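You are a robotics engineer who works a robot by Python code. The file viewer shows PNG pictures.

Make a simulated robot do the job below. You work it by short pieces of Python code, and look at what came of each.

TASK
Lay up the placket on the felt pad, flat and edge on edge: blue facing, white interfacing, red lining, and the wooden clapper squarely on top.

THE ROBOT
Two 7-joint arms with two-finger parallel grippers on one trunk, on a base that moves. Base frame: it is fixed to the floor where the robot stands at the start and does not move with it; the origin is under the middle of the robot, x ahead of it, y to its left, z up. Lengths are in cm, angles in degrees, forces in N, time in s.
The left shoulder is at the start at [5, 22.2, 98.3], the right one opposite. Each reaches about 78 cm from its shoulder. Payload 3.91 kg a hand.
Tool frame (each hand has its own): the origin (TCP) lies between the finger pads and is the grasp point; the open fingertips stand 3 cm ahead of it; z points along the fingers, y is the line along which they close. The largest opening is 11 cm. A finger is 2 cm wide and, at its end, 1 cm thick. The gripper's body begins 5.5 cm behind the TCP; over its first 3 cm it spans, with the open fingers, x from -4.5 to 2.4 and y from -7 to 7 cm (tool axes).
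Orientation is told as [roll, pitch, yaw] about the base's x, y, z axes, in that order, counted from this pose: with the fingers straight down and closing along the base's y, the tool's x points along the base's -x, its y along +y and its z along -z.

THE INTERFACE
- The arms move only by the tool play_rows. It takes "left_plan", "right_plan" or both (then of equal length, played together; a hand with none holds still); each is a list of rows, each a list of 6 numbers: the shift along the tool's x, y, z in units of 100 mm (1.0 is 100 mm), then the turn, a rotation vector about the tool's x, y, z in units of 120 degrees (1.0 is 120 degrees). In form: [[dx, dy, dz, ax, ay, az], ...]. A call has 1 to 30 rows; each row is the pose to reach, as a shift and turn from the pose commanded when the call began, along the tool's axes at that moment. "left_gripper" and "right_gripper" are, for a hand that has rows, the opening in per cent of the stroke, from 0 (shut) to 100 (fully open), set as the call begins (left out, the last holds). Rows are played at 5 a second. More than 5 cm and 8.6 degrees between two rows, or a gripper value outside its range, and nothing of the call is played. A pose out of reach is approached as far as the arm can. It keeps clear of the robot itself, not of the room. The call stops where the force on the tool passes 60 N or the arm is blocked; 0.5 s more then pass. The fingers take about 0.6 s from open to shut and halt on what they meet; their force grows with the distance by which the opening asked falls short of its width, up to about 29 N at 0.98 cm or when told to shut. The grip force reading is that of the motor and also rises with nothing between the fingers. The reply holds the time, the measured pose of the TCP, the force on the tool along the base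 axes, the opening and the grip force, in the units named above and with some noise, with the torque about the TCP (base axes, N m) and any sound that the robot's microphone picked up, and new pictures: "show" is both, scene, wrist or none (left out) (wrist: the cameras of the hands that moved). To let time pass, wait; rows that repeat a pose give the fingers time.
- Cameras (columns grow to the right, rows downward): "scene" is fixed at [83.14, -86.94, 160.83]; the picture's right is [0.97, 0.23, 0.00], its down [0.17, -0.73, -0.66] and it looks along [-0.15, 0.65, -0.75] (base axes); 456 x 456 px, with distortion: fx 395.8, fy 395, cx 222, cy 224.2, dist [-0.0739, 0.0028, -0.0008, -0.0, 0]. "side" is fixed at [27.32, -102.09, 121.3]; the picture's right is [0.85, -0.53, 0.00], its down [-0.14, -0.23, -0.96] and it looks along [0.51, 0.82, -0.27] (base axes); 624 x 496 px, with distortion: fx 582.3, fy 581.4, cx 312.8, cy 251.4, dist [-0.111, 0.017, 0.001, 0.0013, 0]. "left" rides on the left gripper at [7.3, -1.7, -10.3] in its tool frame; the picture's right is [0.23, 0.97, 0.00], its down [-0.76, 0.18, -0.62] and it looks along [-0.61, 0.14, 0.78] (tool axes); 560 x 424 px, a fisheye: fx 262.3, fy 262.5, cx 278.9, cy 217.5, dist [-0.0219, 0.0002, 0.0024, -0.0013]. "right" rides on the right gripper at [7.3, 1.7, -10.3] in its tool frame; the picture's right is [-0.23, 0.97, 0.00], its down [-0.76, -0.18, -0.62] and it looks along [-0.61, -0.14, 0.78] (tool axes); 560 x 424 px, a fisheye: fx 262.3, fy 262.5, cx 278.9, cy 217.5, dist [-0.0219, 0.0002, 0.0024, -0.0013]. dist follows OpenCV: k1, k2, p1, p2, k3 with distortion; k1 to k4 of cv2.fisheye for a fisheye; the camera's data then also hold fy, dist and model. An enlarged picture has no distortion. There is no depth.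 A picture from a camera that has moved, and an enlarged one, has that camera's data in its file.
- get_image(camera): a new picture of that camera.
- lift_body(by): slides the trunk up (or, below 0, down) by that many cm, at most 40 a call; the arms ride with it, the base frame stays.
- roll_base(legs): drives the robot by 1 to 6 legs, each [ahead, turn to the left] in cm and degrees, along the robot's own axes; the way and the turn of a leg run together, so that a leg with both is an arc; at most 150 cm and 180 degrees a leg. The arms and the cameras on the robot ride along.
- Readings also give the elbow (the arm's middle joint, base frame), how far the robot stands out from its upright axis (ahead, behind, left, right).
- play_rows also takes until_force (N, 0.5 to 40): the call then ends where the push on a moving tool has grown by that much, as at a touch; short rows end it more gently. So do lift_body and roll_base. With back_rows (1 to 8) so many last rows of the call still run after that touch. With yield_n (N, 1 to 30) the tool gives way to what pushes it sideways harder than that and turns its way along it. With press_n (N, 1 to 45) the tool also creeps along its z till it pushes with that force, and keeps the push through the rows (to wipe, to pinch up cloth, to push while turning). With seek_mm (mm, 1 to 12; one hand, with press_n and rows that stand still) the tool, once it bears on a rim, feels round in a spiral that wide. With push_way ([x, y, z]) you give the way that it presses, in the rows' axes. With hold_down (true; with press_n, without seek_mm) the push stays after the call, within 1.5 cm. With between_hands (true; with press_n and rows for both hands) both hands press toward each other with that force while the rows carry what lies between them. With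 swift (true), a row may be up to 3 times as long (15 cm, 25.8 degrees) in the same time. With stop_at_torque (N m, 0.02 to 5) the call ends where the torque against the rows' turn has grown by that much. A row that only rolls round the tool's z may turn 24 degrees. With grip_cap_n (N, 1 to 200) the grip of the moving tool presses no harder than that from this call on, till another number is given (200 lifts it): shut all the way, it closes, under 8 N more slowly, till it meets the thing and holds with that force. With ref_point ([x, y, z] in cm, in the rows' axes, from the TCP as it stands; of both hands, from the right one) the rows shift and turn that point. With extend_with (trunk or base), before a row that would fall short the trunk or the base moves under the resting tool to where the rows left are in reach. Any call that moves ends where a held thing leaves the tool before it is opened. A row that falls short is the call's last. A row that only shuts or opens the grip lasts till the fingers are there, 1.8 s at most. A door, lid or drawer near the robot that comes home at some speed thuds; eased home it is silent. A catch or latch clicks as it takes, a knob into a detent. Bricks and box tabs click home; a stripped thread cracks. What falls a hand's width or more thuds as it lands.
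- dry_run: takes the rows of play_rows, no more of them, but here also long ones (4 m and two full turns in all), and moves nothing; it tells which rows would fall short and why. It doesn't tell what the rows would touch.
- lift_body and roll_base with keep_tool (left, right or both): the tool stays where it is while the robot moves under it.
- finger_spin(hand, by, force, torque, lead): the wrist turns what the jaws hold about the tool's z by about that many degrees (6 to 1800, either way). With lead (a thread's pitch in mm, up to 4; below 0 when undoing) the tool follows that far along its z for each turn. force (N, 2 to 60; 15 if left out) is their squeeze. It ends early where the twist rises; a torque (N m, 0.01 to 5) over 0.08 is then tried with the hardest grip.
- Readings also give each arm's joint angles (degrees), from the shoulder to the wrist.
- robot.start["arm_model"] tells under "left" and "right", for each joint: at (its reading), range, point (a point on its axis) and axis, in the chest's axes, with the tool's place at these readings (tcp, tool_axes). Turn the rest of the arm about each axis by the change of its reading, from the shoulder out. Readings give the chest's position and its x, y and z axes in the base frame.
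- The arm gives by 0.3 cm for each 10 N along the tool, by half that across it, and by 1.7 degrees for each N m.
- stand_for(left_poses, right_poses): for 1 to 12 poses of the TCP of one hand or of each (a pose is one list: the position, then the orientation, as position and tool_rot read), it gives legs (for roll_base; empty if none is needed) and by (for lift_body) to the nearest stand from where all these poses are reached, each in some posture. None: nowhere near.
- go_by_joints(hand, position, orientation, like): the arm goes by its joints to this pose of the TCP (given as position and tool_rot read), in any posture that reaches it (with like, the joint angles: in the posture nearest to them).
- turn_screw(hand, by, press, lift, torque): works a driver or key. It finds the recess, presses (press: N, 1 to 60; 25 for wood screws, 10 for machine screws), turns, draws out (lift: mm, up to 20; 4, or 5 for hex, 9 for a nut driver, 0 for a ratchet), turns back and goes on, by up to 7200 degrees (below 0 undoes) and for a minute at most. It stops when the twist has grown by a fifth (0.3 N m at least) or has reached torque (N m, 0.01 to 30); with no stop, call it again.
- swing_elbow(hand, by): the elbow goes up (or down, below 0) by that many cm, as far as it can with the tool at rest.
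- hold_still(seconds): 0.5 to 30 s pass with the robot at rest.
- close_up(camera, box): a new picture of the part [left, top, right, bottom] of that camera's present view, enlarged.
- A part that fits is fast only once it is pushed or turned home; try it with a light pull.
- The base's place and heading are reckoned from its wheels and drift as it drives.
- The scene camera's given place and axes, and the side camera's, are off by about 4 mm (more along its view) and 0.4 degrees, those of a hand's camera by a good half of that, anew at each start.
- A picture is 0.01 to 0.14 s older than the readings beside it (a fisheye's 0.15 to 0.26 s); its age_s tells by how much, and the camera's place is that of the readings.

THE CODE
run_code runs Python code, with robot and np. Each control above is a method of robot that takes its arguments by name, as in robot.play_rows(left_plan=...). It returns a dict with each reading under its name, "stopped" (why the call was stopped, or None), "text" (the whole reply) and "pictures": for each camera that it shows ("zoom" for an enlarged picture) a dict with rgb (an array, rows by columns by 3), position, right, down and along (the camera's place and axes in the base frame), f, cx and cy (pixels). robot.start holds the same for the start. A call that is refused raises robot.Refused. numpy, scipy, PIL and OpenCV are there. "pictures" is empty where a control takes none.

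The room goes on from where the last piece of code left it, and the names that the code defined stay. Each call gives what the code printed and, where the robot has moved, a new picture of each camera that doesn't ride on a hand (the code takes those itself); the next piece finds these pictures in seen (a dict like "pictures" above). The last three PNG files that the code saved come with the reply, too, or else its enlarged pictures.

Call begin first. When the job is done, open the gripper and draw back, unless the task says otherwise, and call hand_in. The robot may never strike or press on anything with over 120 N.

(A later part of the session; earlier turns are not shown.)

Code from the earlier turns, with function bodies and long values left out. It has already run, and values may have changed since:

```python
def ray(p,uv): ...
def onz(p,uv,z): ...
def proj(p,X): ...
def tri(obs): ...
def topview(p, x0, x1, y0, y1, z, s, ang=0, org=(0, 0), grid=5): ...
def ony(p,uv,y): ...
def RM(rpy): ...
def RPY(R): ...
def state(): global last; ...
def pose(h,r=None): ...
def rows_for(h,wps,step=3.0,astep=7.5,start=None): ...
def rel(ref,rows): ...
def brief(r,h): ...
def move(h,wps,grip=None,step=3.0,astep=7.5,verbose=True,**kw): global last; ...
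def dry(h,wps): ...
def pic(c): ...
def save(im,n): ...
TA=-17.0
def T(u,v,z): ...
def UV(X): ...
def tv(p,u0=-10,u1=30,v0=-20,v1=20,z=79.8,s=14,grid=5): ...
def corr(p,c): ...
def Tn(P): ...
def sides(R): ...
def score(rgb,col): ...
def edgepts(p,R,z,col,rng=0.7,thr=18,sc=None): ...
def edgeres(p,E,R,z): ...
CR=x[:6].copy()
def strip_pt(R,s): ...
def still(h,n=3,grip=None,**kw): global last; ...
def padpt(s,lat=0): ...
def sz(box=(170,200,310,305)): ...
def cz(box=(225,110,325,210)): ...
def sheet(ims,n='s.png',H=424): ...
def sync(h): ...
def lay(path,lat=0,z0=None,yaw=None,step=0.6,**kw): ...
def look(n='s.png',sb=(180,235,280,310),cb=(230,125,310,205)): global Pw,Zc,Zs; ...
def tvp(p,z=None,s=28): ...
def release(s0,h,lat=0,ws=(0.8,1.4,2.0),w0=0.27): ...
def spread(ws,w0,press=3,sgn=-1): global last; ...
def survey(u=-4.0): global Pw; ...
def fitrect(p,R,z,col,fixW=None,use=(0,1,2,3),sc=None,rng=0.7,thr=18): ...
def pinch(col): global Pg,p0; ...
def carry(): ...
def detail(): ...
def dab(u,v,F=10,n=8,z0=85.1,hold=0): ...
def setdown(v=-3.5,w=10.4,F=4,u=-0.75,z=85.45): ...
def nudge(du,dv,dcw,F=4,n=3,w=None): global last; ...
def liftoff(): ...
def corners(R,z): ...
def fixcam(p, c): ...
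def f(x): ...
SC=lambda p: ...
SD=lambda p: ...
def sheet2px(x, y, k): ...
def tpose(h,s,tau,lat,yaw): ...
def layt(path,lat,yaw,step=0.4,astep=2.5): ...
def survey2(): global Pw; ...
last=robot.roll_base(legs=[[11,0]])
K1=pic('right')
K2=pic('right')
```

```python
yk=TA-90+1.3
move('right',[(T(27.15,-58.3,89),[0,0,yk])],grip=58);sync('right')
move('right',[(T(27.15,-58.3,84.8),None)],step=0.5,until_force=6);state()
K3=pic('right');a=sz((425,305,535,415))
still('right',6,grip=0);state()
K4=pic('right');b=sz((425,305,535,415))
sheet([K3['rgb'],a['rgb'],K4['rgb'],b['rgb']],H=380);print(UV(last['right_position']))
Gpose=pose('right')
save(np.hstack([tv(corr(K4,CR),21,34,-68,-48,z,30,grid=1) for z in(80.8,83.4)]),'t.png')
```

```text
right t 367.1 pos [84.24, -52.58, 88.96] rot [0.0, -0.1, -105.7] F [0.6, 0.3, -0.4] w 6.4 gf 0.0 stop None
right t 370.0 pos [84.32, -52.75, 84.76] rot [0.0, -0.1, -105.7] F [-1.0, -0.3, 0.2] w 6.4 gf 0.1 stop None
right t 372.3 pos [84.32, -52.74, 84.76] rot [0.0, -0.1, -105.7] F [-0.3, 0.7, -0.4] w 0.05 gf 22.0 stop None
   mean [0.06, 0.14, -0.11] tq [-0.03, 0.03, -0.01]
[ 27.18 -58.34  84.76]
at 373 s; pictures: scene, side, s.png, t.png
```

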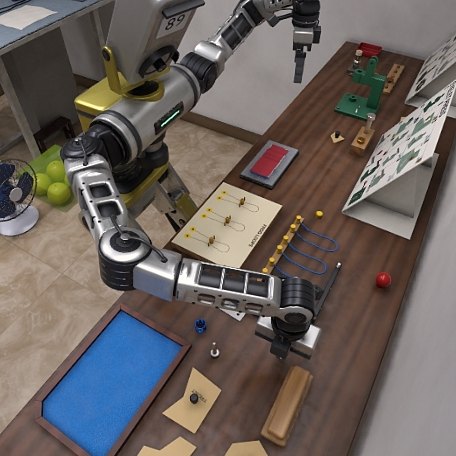

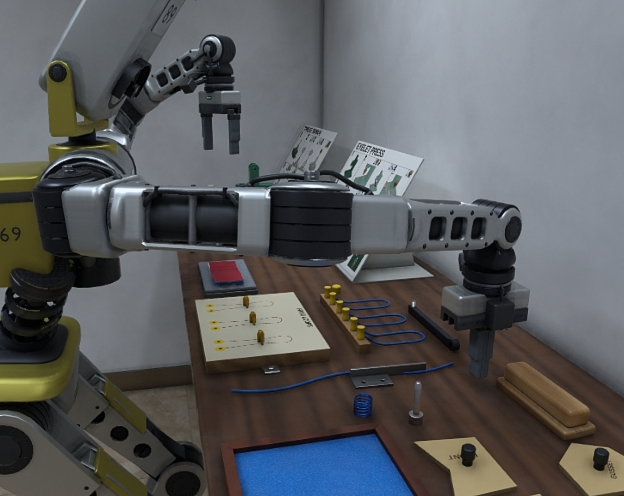

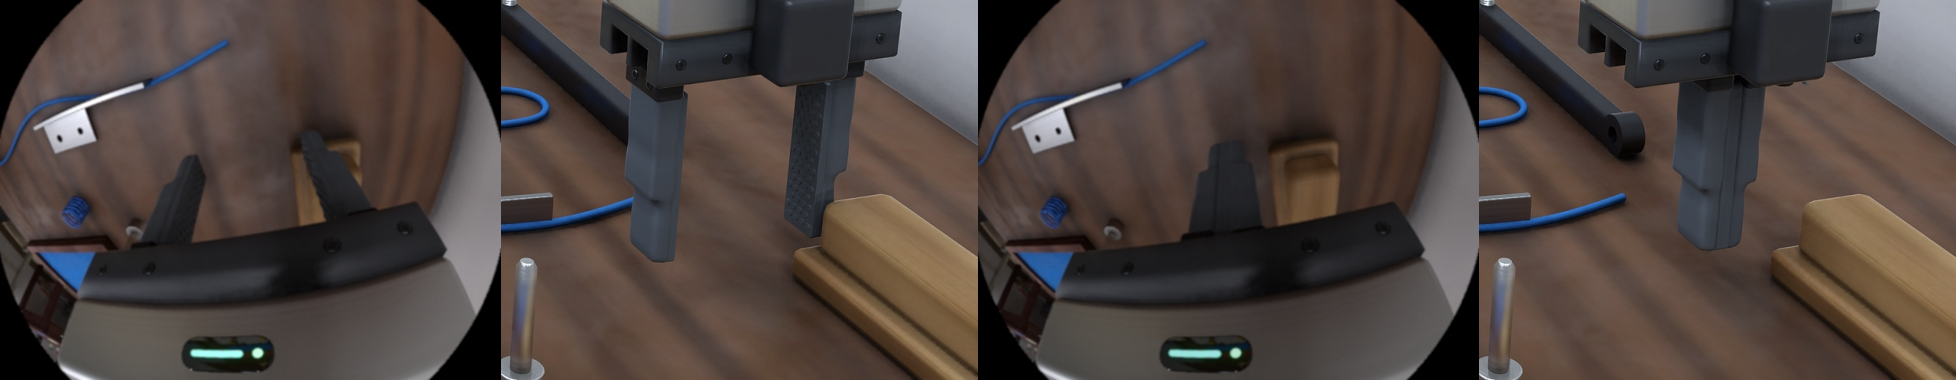

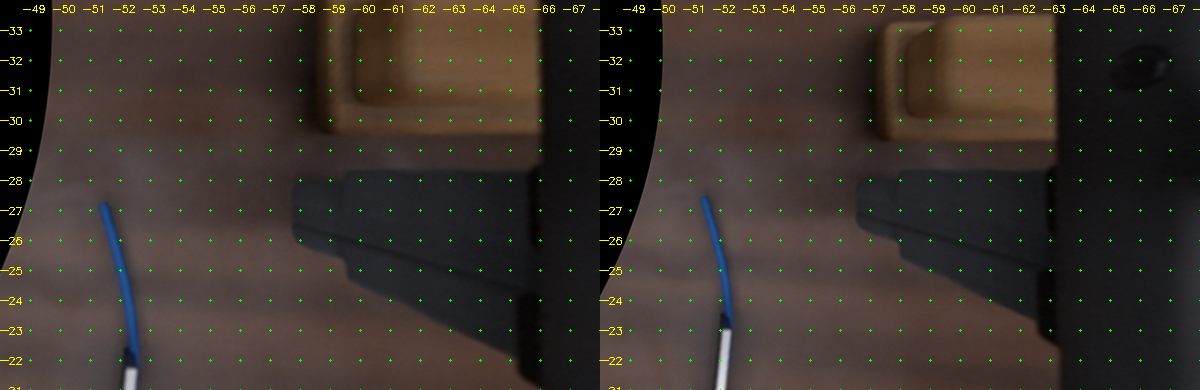

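```python
move('right',[(T(27.15,-58.3,92),None)],step=1.5)
still('right',4,grip=100)
move('right',[(T(27,-67,95),None)]);sync('right');K1=pic('right')
robot.hold_still(seconds=2);K2=pic('right')
Zk=cz((235,345,345,455));Zk2=sz((480,340,620,460))
sheet([K2['rgb'],Zk['rgb'],Zk2['rgb']])
save(np.vstack([np.hstack([tv(corr(p,CR),24,39,-78,-54,z,26,grid=1) for p in(K1,K2)]) for z in(80.8,83.4)]),'t.png')
```

```text
right t 374.2 pos [84.35, -52.69, 92.03] rot [0.0, 0.0, -105.7] F [-0.2, -0.4, -0.1] w 0.05 gf 22.8 stop None
right t 375.8 pos [84.35, -52.69, 92.03] rot [0.0, 0.0, -105.7] F [0.0, 0.3, 1.1] w 11.0 gf 0.1 stop None
   mean [0.13, -0.14, 0.13] tq [-0.02, 0.03, -0.03]
right t 377.1 pos [81.63, -61.04, 95.21] rot [0.2, 0.1, -105.7] F [-0.8, -0.7, -1.4] w 11.0 gf 0.1 stop None
at 380 s; pictures: scene, side, s.png, t.png
```

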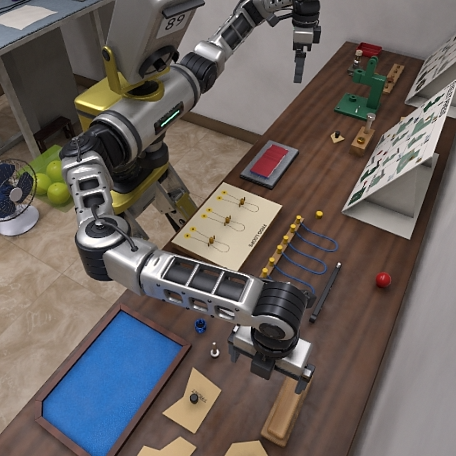

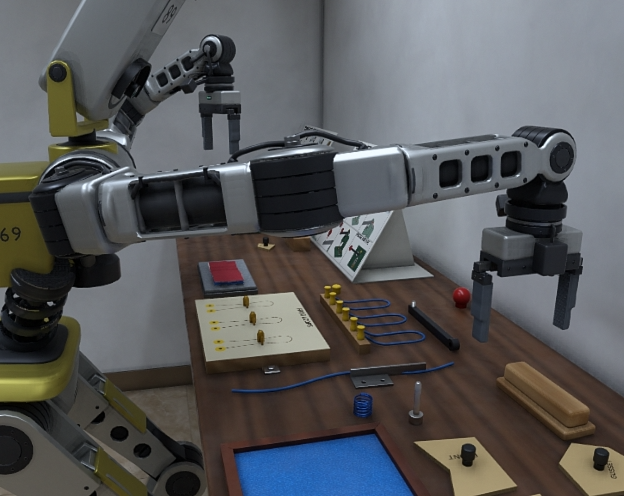

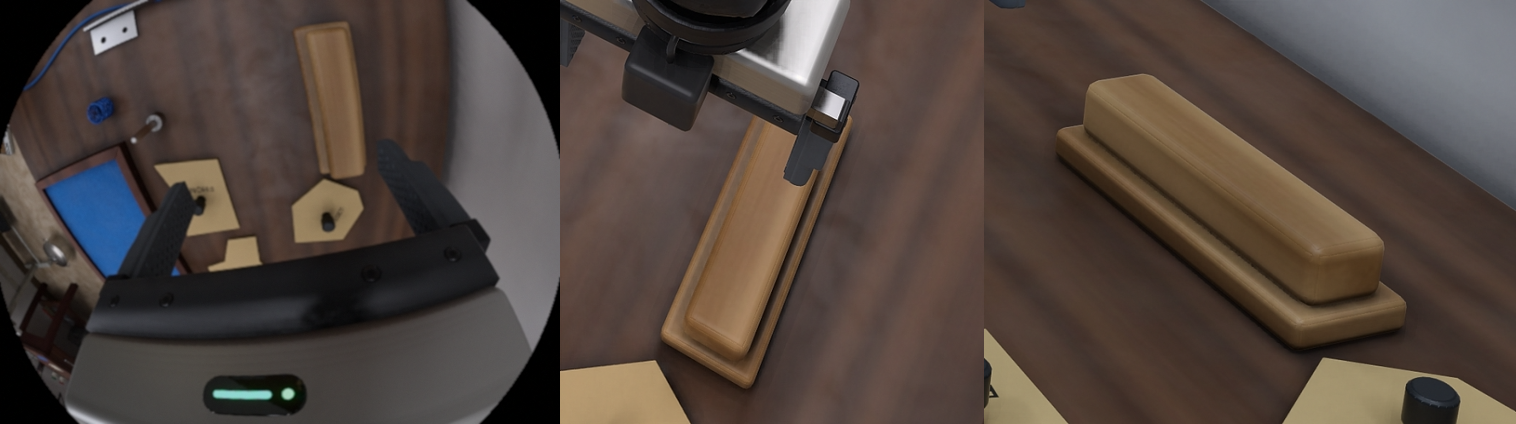

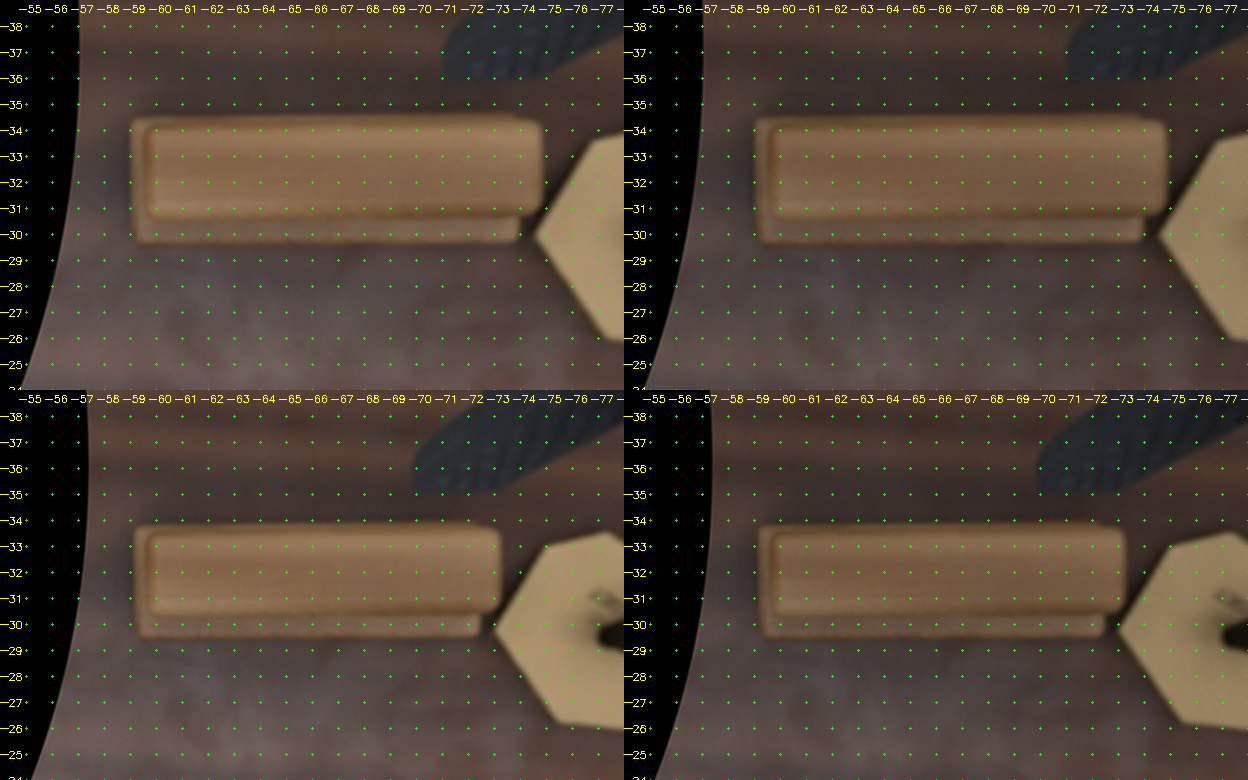

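```python
move('right',[(T(18,-64,98),None)])
last=robot.roll_base(legs=[[0,14]])
print(last['text'].split('right_elbow')[1])
state();cmd={h:pose(h) for h in('left','right')}
yk=TA-90+0.4
dry('right',[(T(31,-68,94),[0,0,yk]),(T(32.05,-66.5,84.7),None)])
move('right',[(T(31,-68,94),[0,0,yk])]);sync('right');K1=pic('right')
save(np.hstack([tv(corr(K1,CR),24,39,-78,-54,z,26,grid=1) for z in(80.8,83.4)]),'t.png')
```

```text
right t 380.8 pos [73.75, -55.51, 97.99] rot [0.2, -0.1, -105.8] F [0.3, 0.3, 0.1] w 11.0 gf 0.0 stop None
: [57.17, -54.74, 112.36]
trunk travel left (down, up): [-30.3, 17.9]
robot x, y, heading: [39.2, -6.93, -3.7]
stands out: [54.7, 29.3, 57.2, 52.8]
chest position: [39.23, -6.82, 106.04]
chest axes: [[0.9978, -0.0669, 0.0001], [0.0669, 0.9978, -0.0001], [-0.0001, 0.0001, 1.0]]
stops so far: 2
every row is in reach
right t 384.4 pos [85.15, -63.37, 93.89] rot [0.0, 0.1, -106.4] F [-1.3, -0.7, 0.6] w 11.0 gf 0.0 stop None
at 385 s; pictures: scene, side, t.png
```

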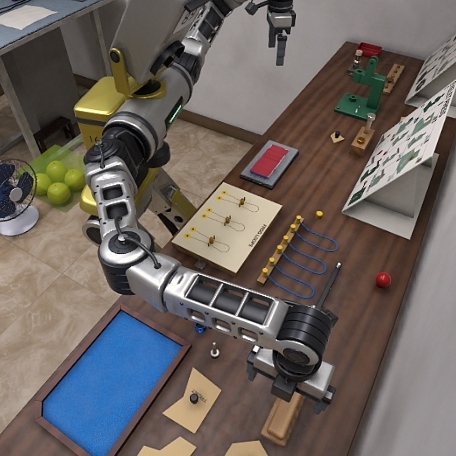

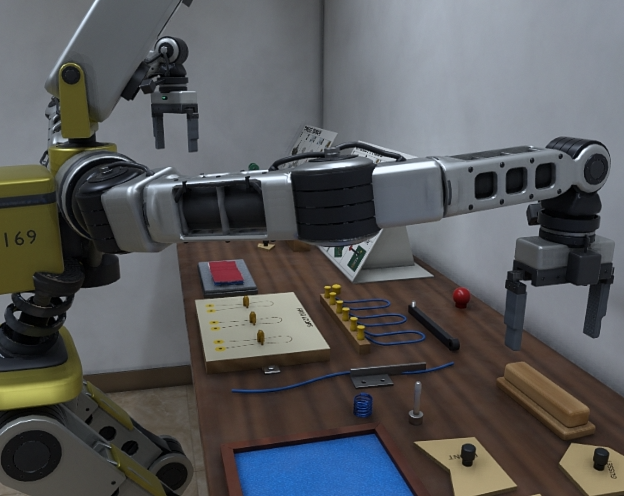

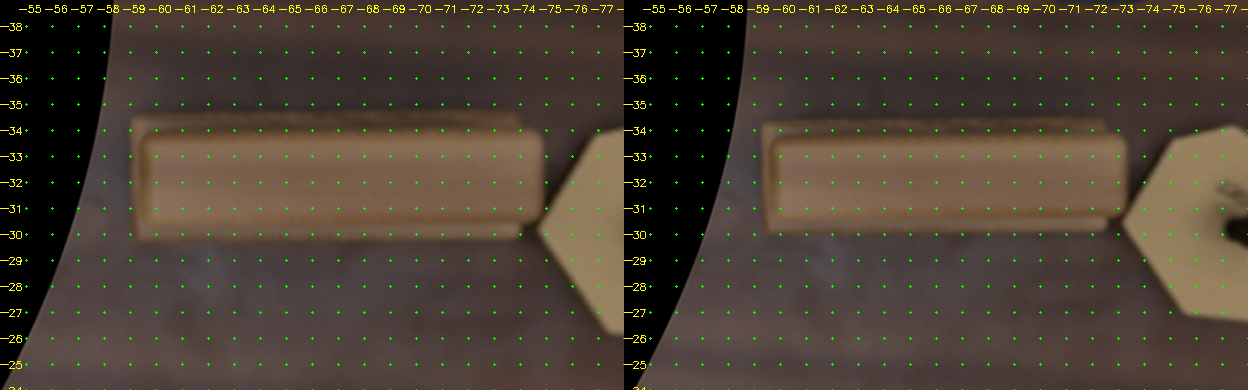

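```python
move('right',[(T(32.2,-66.55,89),[0,0,yk])],grip=62);sync('right')
move('right',[(T(32.2,-66.55,84.8),None)],step=0.5,until_force=6);state()
K3=pic('right');a=sz((480,320,620,450))
sheet([K3['rgb'],a['rgb']])
```

```text
right t 385.8 pos [86.5, -61.91, 89.15] rot [0.0, 0.0, -106.5] F [-0.4, -0.6, 0.3] w 6.83 gf 0.1 stop None
right t 388.5 pos [87.07, -62.12, 84.72] rot [0.0, 0.0, -106.5] F [0.4, 0.5, 0.8] w 6.83 gf 0.0 stop None
at 389 s; pictures: scene, side, s.png
```

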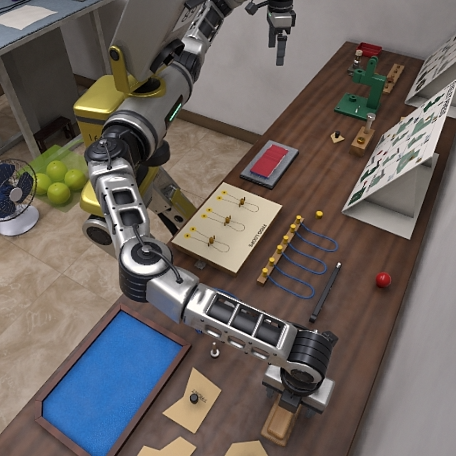

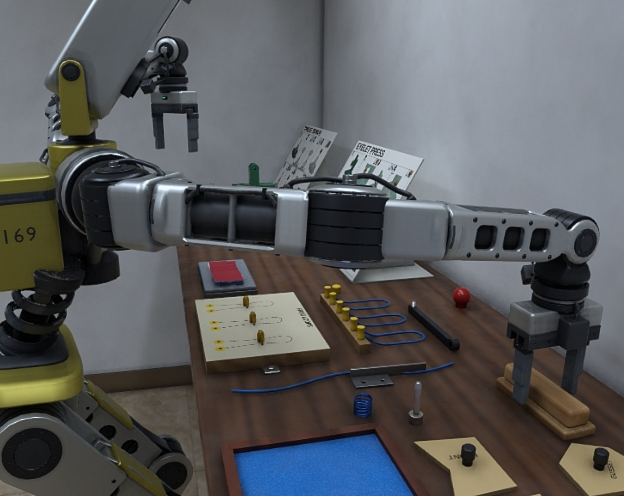

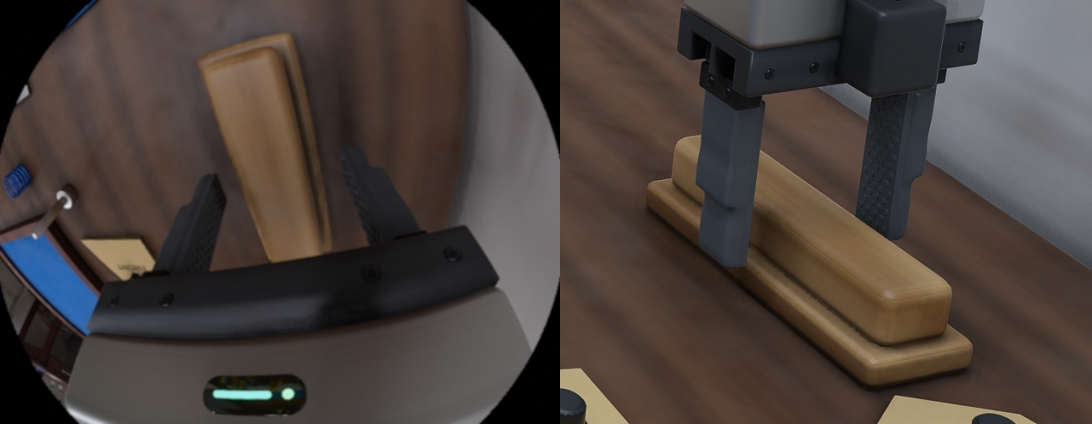

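```python
still('right',3,grip=40);still('right',5,grip=0);state()
K4=pic('right');Gpose=pose('right');print(UV(Gpose[0]))
save(np.hstack([tv(corr(K4,CR),26,39,-76,-56,z,30,grid=1) for z in(80.8,83.4)]),'t.png')
if last['right_grip_width']>2.5:
    move('right',[(cmd['right'][0]+[0,0,2],None)],step=0.5)
    move('right',[(T(29,-65,95),None)],step=1.5);state();print(last['right_mean force'],last['right_ft_torque'])
    K5=pic('right');sheet([K4['rgb'],K5['rgb'],sz((460,260,620,420))['rgb']])
```

```text
right t 390.0 pos [87.07, -62.11, 84.76] rot [0.1, 0.0, -106.5] F [-0.9, -0.1, -0.1] w 4.43 gf 0.1 stop None
   mean [0.09, -0.07, 0.3] tq [-0.03, -0.04, -0.02]
right t 391.4 pos [87.05, -62.11, 84.76] rot [0.0, 0.0, -106.5] F [0.2, 1.0, 0.1] w 3.33 gf 28.6 stop None
   mean [-0.49, 0.13, 0.29] tq [0.03, -0.05, 0.02]
[ 32.52 -66.51  84.76]
right t 393.1 pos [87.04, -61.91, 86.86] rot [0.0, 0.0, -106.5] F [-0.5, -0.3, -1.4] w 3.33 gf 28.4 stop None
right t 394.6 pos [84.28, -59.49, 95.12] rot [0.1, 0.0, -106.5] F [0.3, 0.1, -2.2] w 3.33 gf 28.7 stop None
[-0.1, 0.42, -1.39] [-0.04, -0.02, -0.03]
at 395 s; pictures: scene, side, t.png, s.png
```

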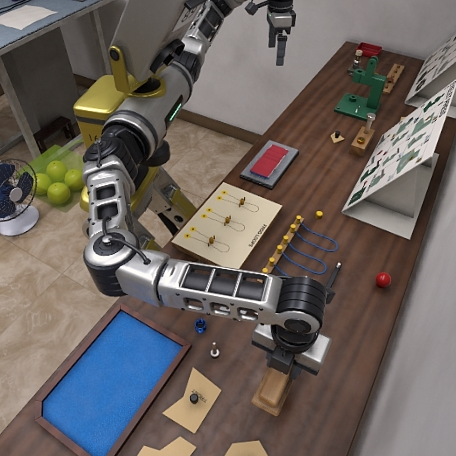

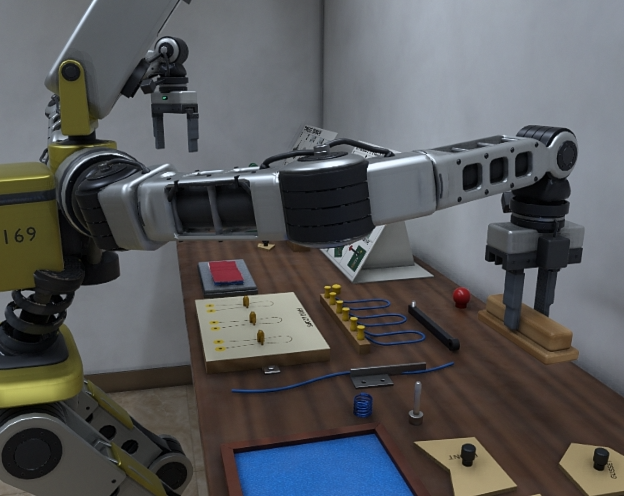

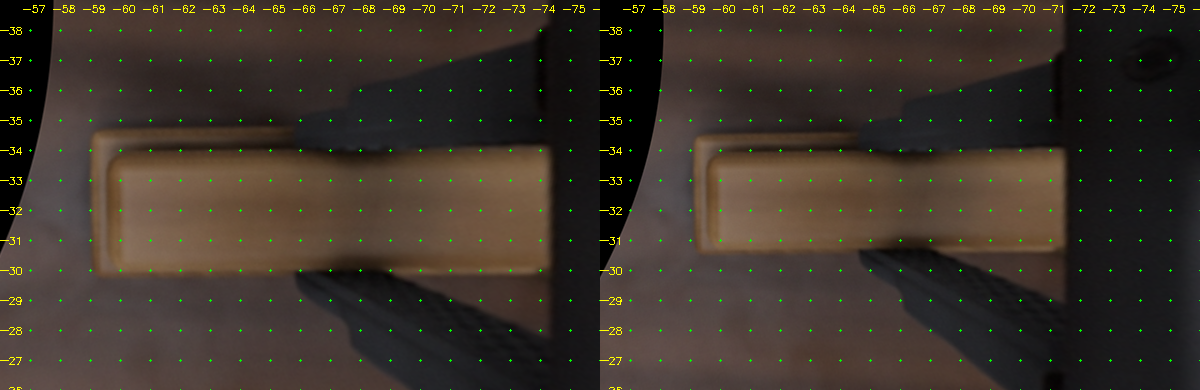

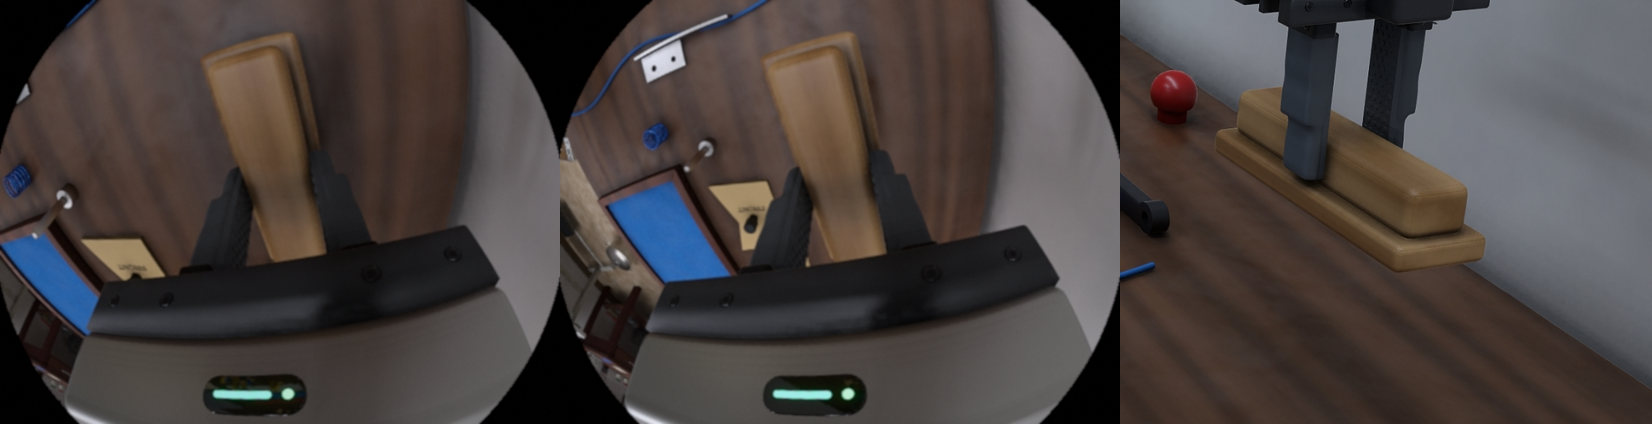

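```python
move('right',[(T(26,-60,99),None),(T(12,-42,100),None)],step=2)
last=robot.roll_base(legs=[[-6,0],[0,20]])
print(last['text'].split('right_elbow')[1]);print(UV(last['chest position']))
state();cmd={h:pose(h) for h in('left','right')}
print(UV(cmd['right'][0]),UV(cmd['left'][0]))
dry('right',[(T(-0.7,-10,97),[0,0,TA-90]),(T(-0.7,-2.5,95),None),(T(-0.7,-2.5,86),None)])
```

```text
right t 398.7 pos [74.83, -32.51, 99.82] rot [0.0, 0.0, -106.5] F [-0.6, 0.6, -1.0] w 3.33 gf 28.8 stop None
: [66.15, -45.21, 113.81]
trunk travel left (down, up): [-30.7, 17.6]
robot x, y, heading: [33.34, -6.38, 16.0]
stands out: [43.3, 29.3, 57.3, 52.6]
chest position: [33.19, -6.42, 106.46]
chest axes: [[0.9609, 0.2768, -0.0001], [-0.2768, 0.9609, 0.0], [0.0001, 0.0, 1.0]]
stops so far: 2
[-35.27 -29.   106.46]
[  8.81 -28.24  99.81] [-30.22  17.17 109.73]
every row is in reach
at 402 s; pictures: scene, side
```

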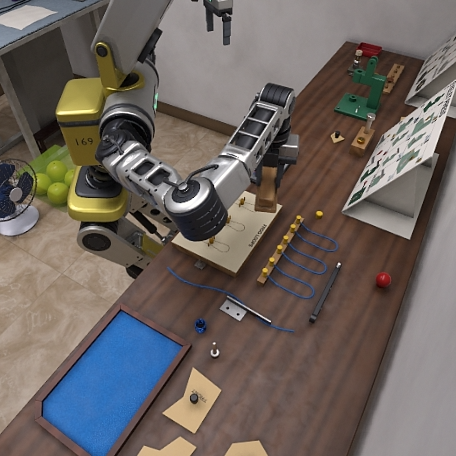

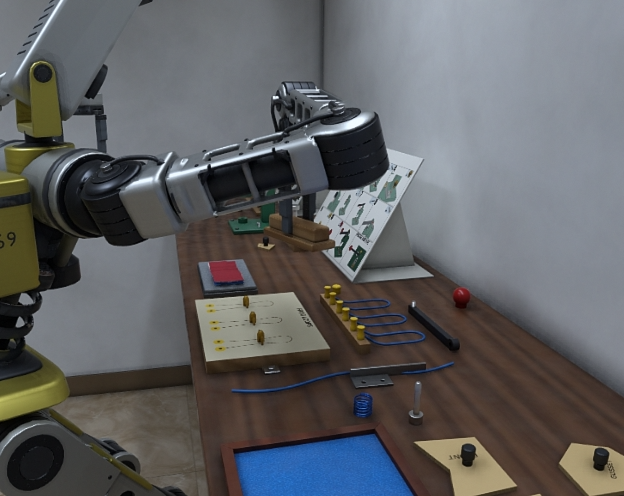

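```python
move('right',[(T(8,-5,95),[0,0,TA-90])],step=2);sync('right');K1=pic('right')
a=cz((236,134,304,194));b=sz((190,245,265,305))
move('right',[(T(-8,-5,95),None)],step=2);sync('right');K2=pic('right')
c=cz((236,134,304,194));d=sz((190,245,265,305))
sheet([K1['rgb'],K2['rgb'],c['rgb'],d['rgb']],H=400)
save(np.hstack([tv(corr(p,CR),-10,6,-15,9,81.6,30,grid=1) for p in(K1,K2)]),'t.png')
```

```text
right t 404.5 pos [81.82, 4.07, 94.93] rot [-0.1, 0.0, -106.7] F [0.0, 0.4, -1.7] w 3.33 gf 29.1 stop None
right t 407.2 pos [65.99, 8.57, 95.13] rot [-0.1, 0.0, -106.7] F [0.0, -0.3, -1.3] w 3.33 gf 29.5 stop None
at 408 s; pictures: scene, side, s.png, t.png
```

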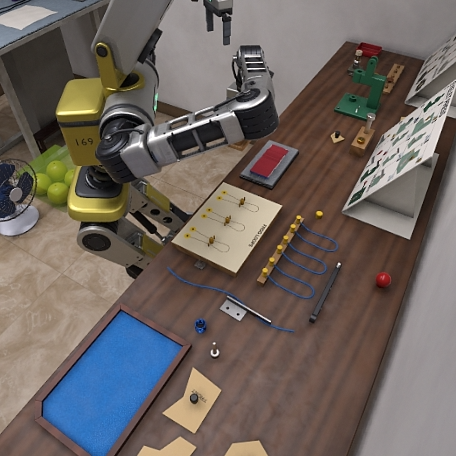

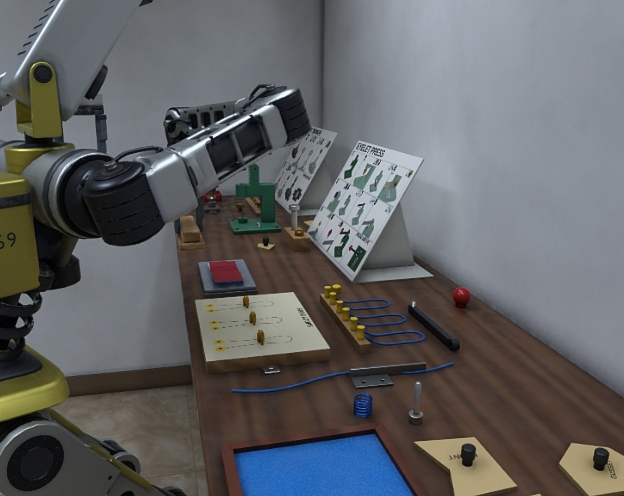

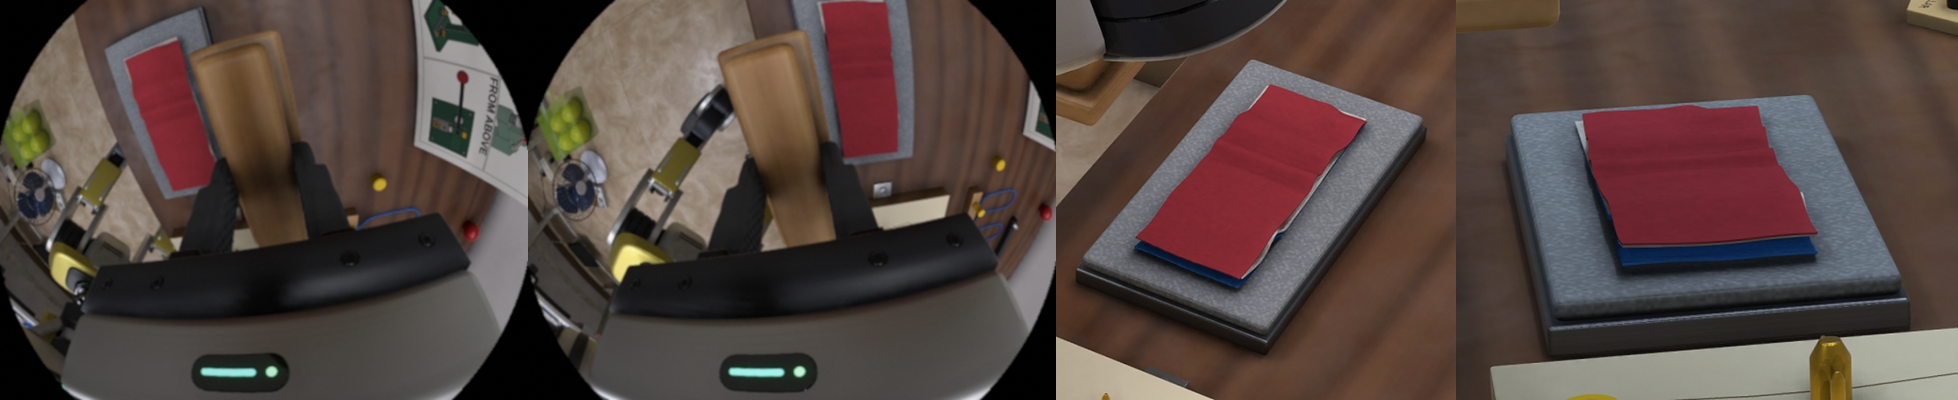

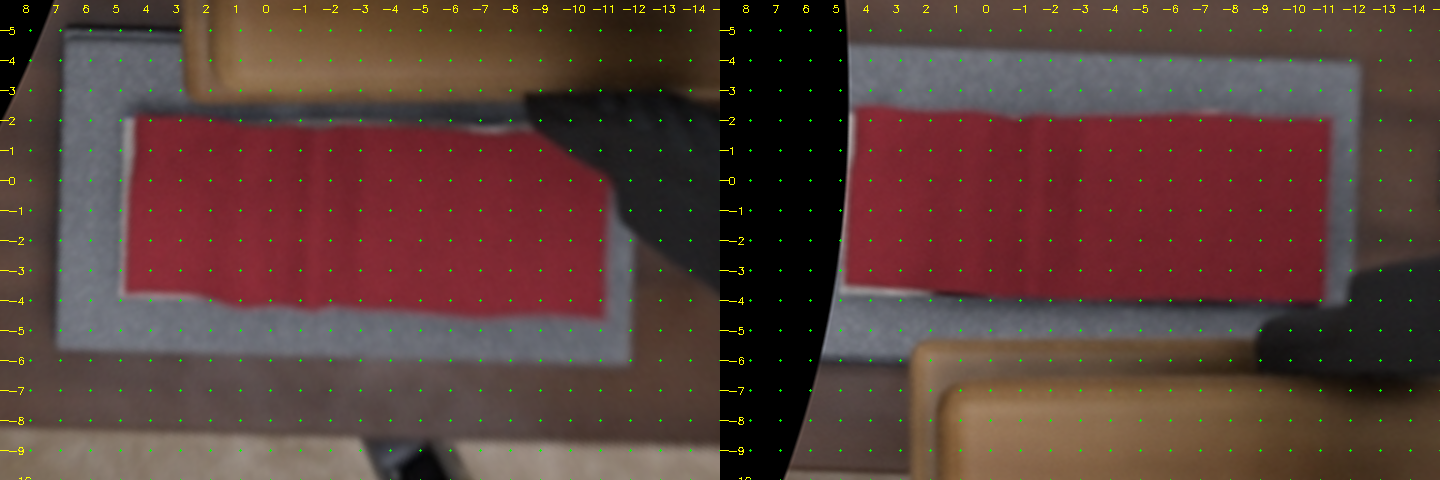

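```python
yc=TA-91.4
move('right',[(T(-0.8,-3.0,94),[0,0,yc]),(T(-0.8,-3.0,90),None)],step=1.5);sync('right')
move('right',[(T(-0.8,-3.0,88.2),None)],step=0.4);state();print(UV(last['right_position']))
K1=pic('right');c=cz((236,134,304,194));d=sz((190,240,265,305))
sheet([K1['rgb'],c['rgb'],d['rgb']],H=500)
save(np.hstack([tv(corr(K1,CR),-8,6,-13,8,z,30,grid=1) for z in(81.6,84.2)]),'t.png')
```

```text
right t 409.8 pos [73.8, 8.45, 89.98] rot [0.0, 0.1, -108.2] F [0.0, 0.5, -0.8] w 3.33 gf 28.8 stop None
right t 411.6 pos [73.67, 8.2, 88.05] rot [0.0, 0.1, -108.2] F [-0.8, 0.2, -1.5] w 3.33 gf 29.2 stop None
[-0.85 -3.19 88.07]
at 412 s; pictures: scene, side, s.png, t.png
```

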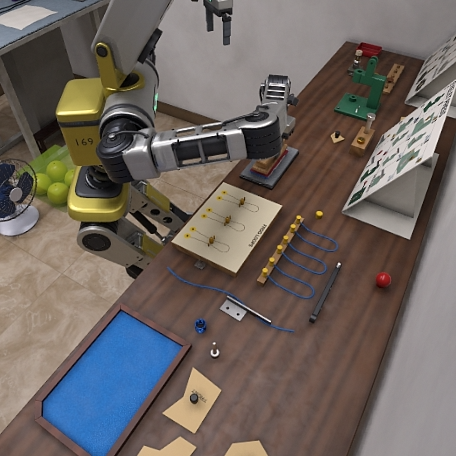

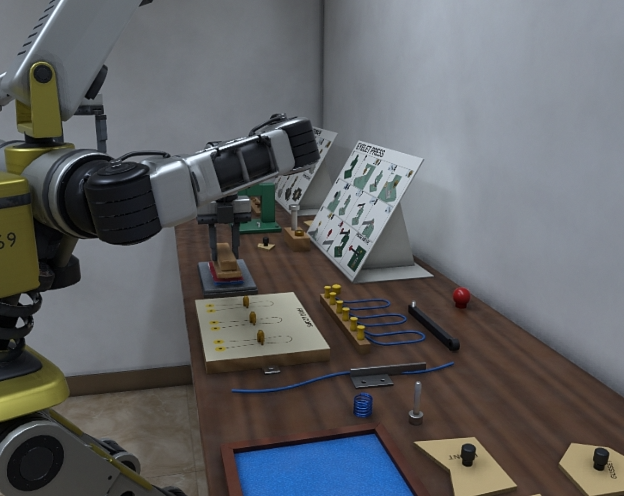

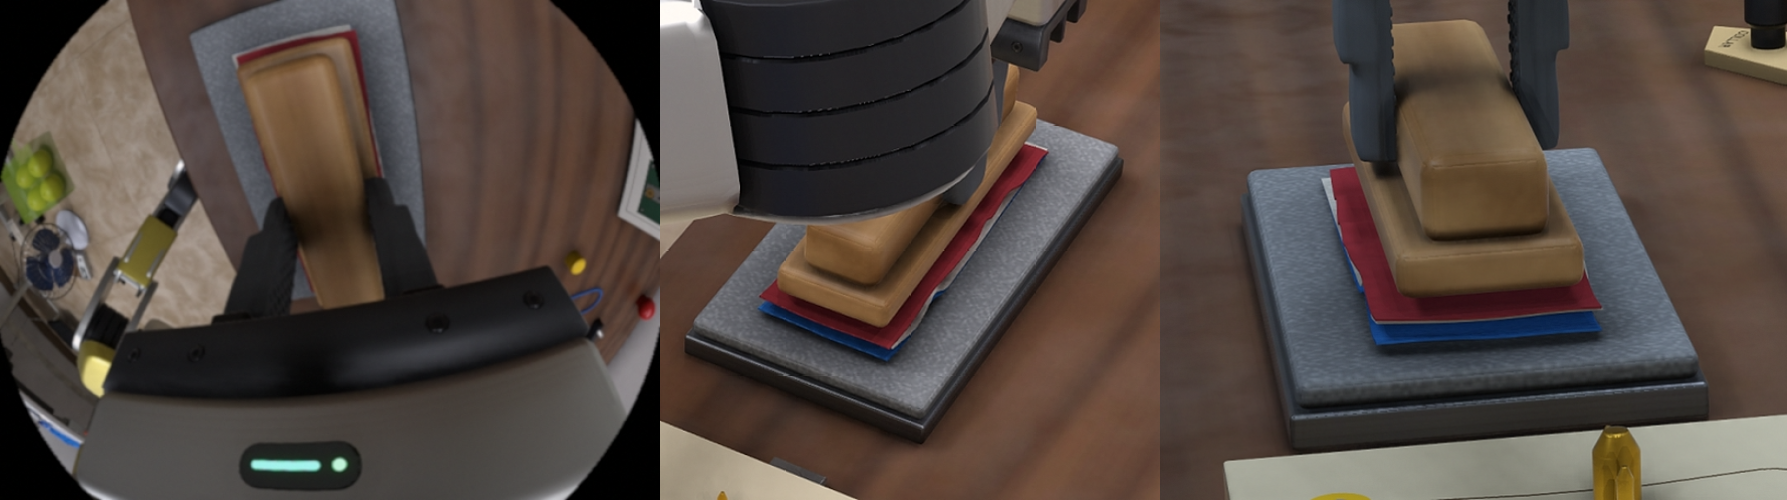

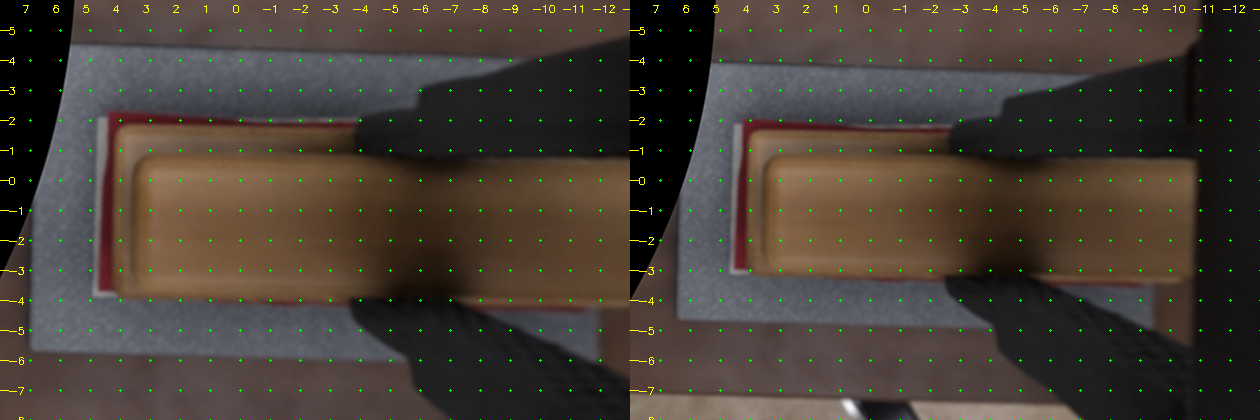

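```python
move('right',[(cmd['right'][0]+(T(-0.05,0.12,0)-T(0,0,0)),None)],step=0.2,verbose=False)
move('right',[(np.r_[cmd['right'][0][:2],87.2],None)],step=0.1)
still('right',10,press_n=5);state();print(UV(last['right_position']),last['right_mean force'],last['right_ft_torque'])
K1=pic('right');c=cz((236,134,304,194));d=sz((190,240,265,305))
sheet([K1['rgb'],c['rgb'],d['rgb']],H=500)
```

```text
right t 415.0 pos [73.81, 8.27, 87.33] rot [0.0, 0.1, -108.2] F [0.2, 0.1, -1.1] w 3.33 gf 28.7 stop None
right t 417.2 pos [73.86, 8.32, 86.89] rot [0.1, 0.1, -108.2] F [1.3, 2.0, 3.9] w 3.33 gf 29.0 stop None
   mean [0.47, 1.24, 2.77] tq [-0.11, 0.02, 0.04]
[-0.69 -3.02 86.89] [0.73, 1.63, 3.2] [-0.06, 0.03, 0.01]
at 418 s; pictures: scene, side, s.png
```

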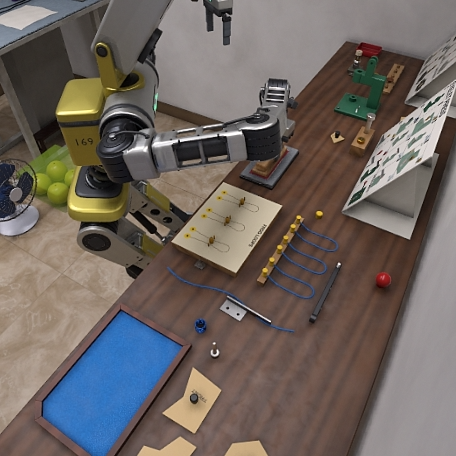

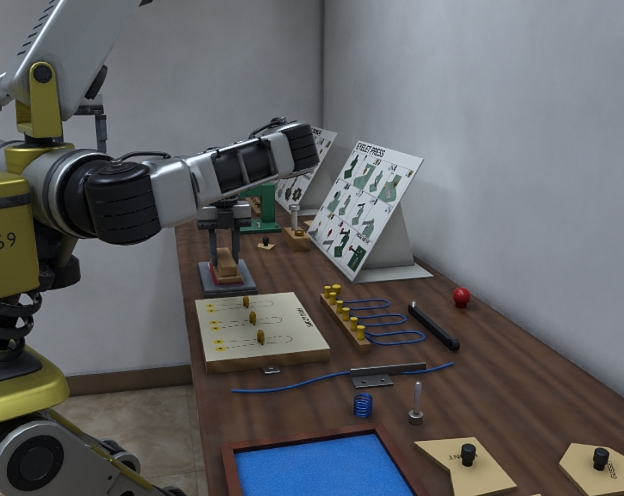

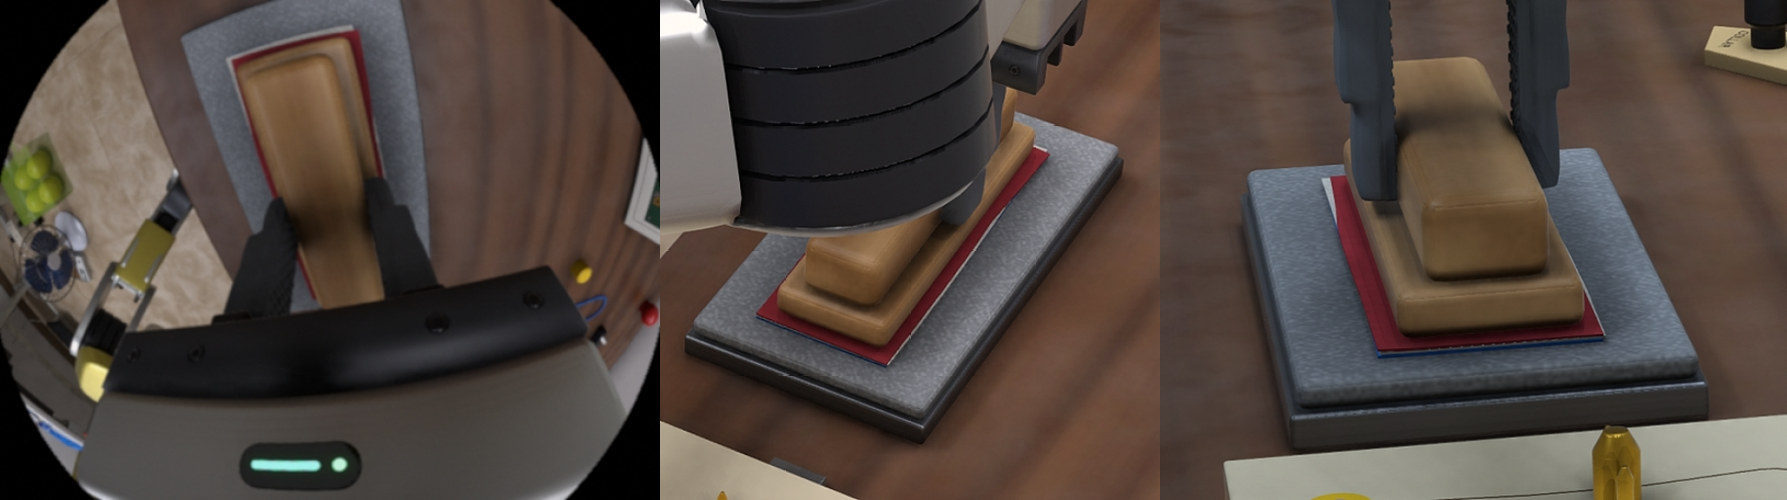

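```python
still('right',6,press_n=2)
still('right',4,grip=37);still('right',3,grip=60)
state();cmd['right']=(pose('right')[0],cmd['right'][1])
move('right',[(cmd['right'][0]+[0,0,4],None)],step=0.7)
still('right',3,grip=100)
move('right',[(T(-1.5,-8,94),None)]);sync('right');K1=pic('right')
move('right',[(T(4,-2,97),[0,0,TA-30])]);sync('right');K2=pic('right')
move('right',[(T(-2,-18,104),[0,0,TA-30])]);sync('right')
c=cz((236,130,304,194));d=sz((190,240,265,305))
sheet([c['rgb'],d['rgb']],H=650)
save(np.hstack([tv(corr(p,CR),-8,6,-14,9,81.6,32,grid=1) for p in(K1,K2)]),'t.png')
```

```text
right t 419.1 pos [73.87, 8.33, 86.91] rot [0.0, 0.0, -108.2] F [0.4, 0.7, -0.2] w 3.33 gf 28.8 stop None
   mean [0.11, 0.96, 1.12] tq [-0.05, 0.02, 0.01]
right t 420.3 pos [73.89, 8.27, 86.91] rot [-0.3, -0.1, -108.3] F [0.0, -0.9, 0.1] w 4.02 gf 0.1 stop None
   mean [0.3, 0.19, 0.21] tq [-0.03, 0.02, -0.01]
right t 421.3 pos [73.89, 8.27, 86.92] rot [-0.3, -0.1, -108.3] F [-1.1, 0.6, -0.1] w 6.67 gf 0.2 stop None
   mean [0.12, 0.1, 0.16] tq [-0.01, 0.01, -0.03]
right t 423.4 pos [73.98, 8.25, 90.92] rot [-0.3, -0.1, -108.3] F [0.8, 0.2, 0.2] w 6.67 gf 0.0 stop None
right t 424.6 pos [73.83, 8.22, 90.97] rot [-0.3, -0.1, -108.3] F [0.2, 0.1, -0.6] w 10.97 gf 0.0 stop None
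   mean [-0.1, 0.1, 0.14] tq [-0.04, 0.02, 0.01]
right t 425.5 pos [71.61, 3.83, 93.93] rot [-0.2, 0.0, -108.3] F [0.1, -0.2, 0.3] w 10.97 gf 0.0 stop None
right t 428.1 pos [78.51, 7.84, 97.12] rot [-0.5, -0.1, -47.0] F [-0.7, -1.0, 0.4] w 10.97 gf 0.1 stop None
right t 430.5 pos [68.04, -5.4, 104.1] rot [0.1, -0.2, -47.0] F [0.3, 0.1, 0.5] w 10.97 gf 0.0 stop None
at 431 s; pictures: scene, side, s.png, t.png
```

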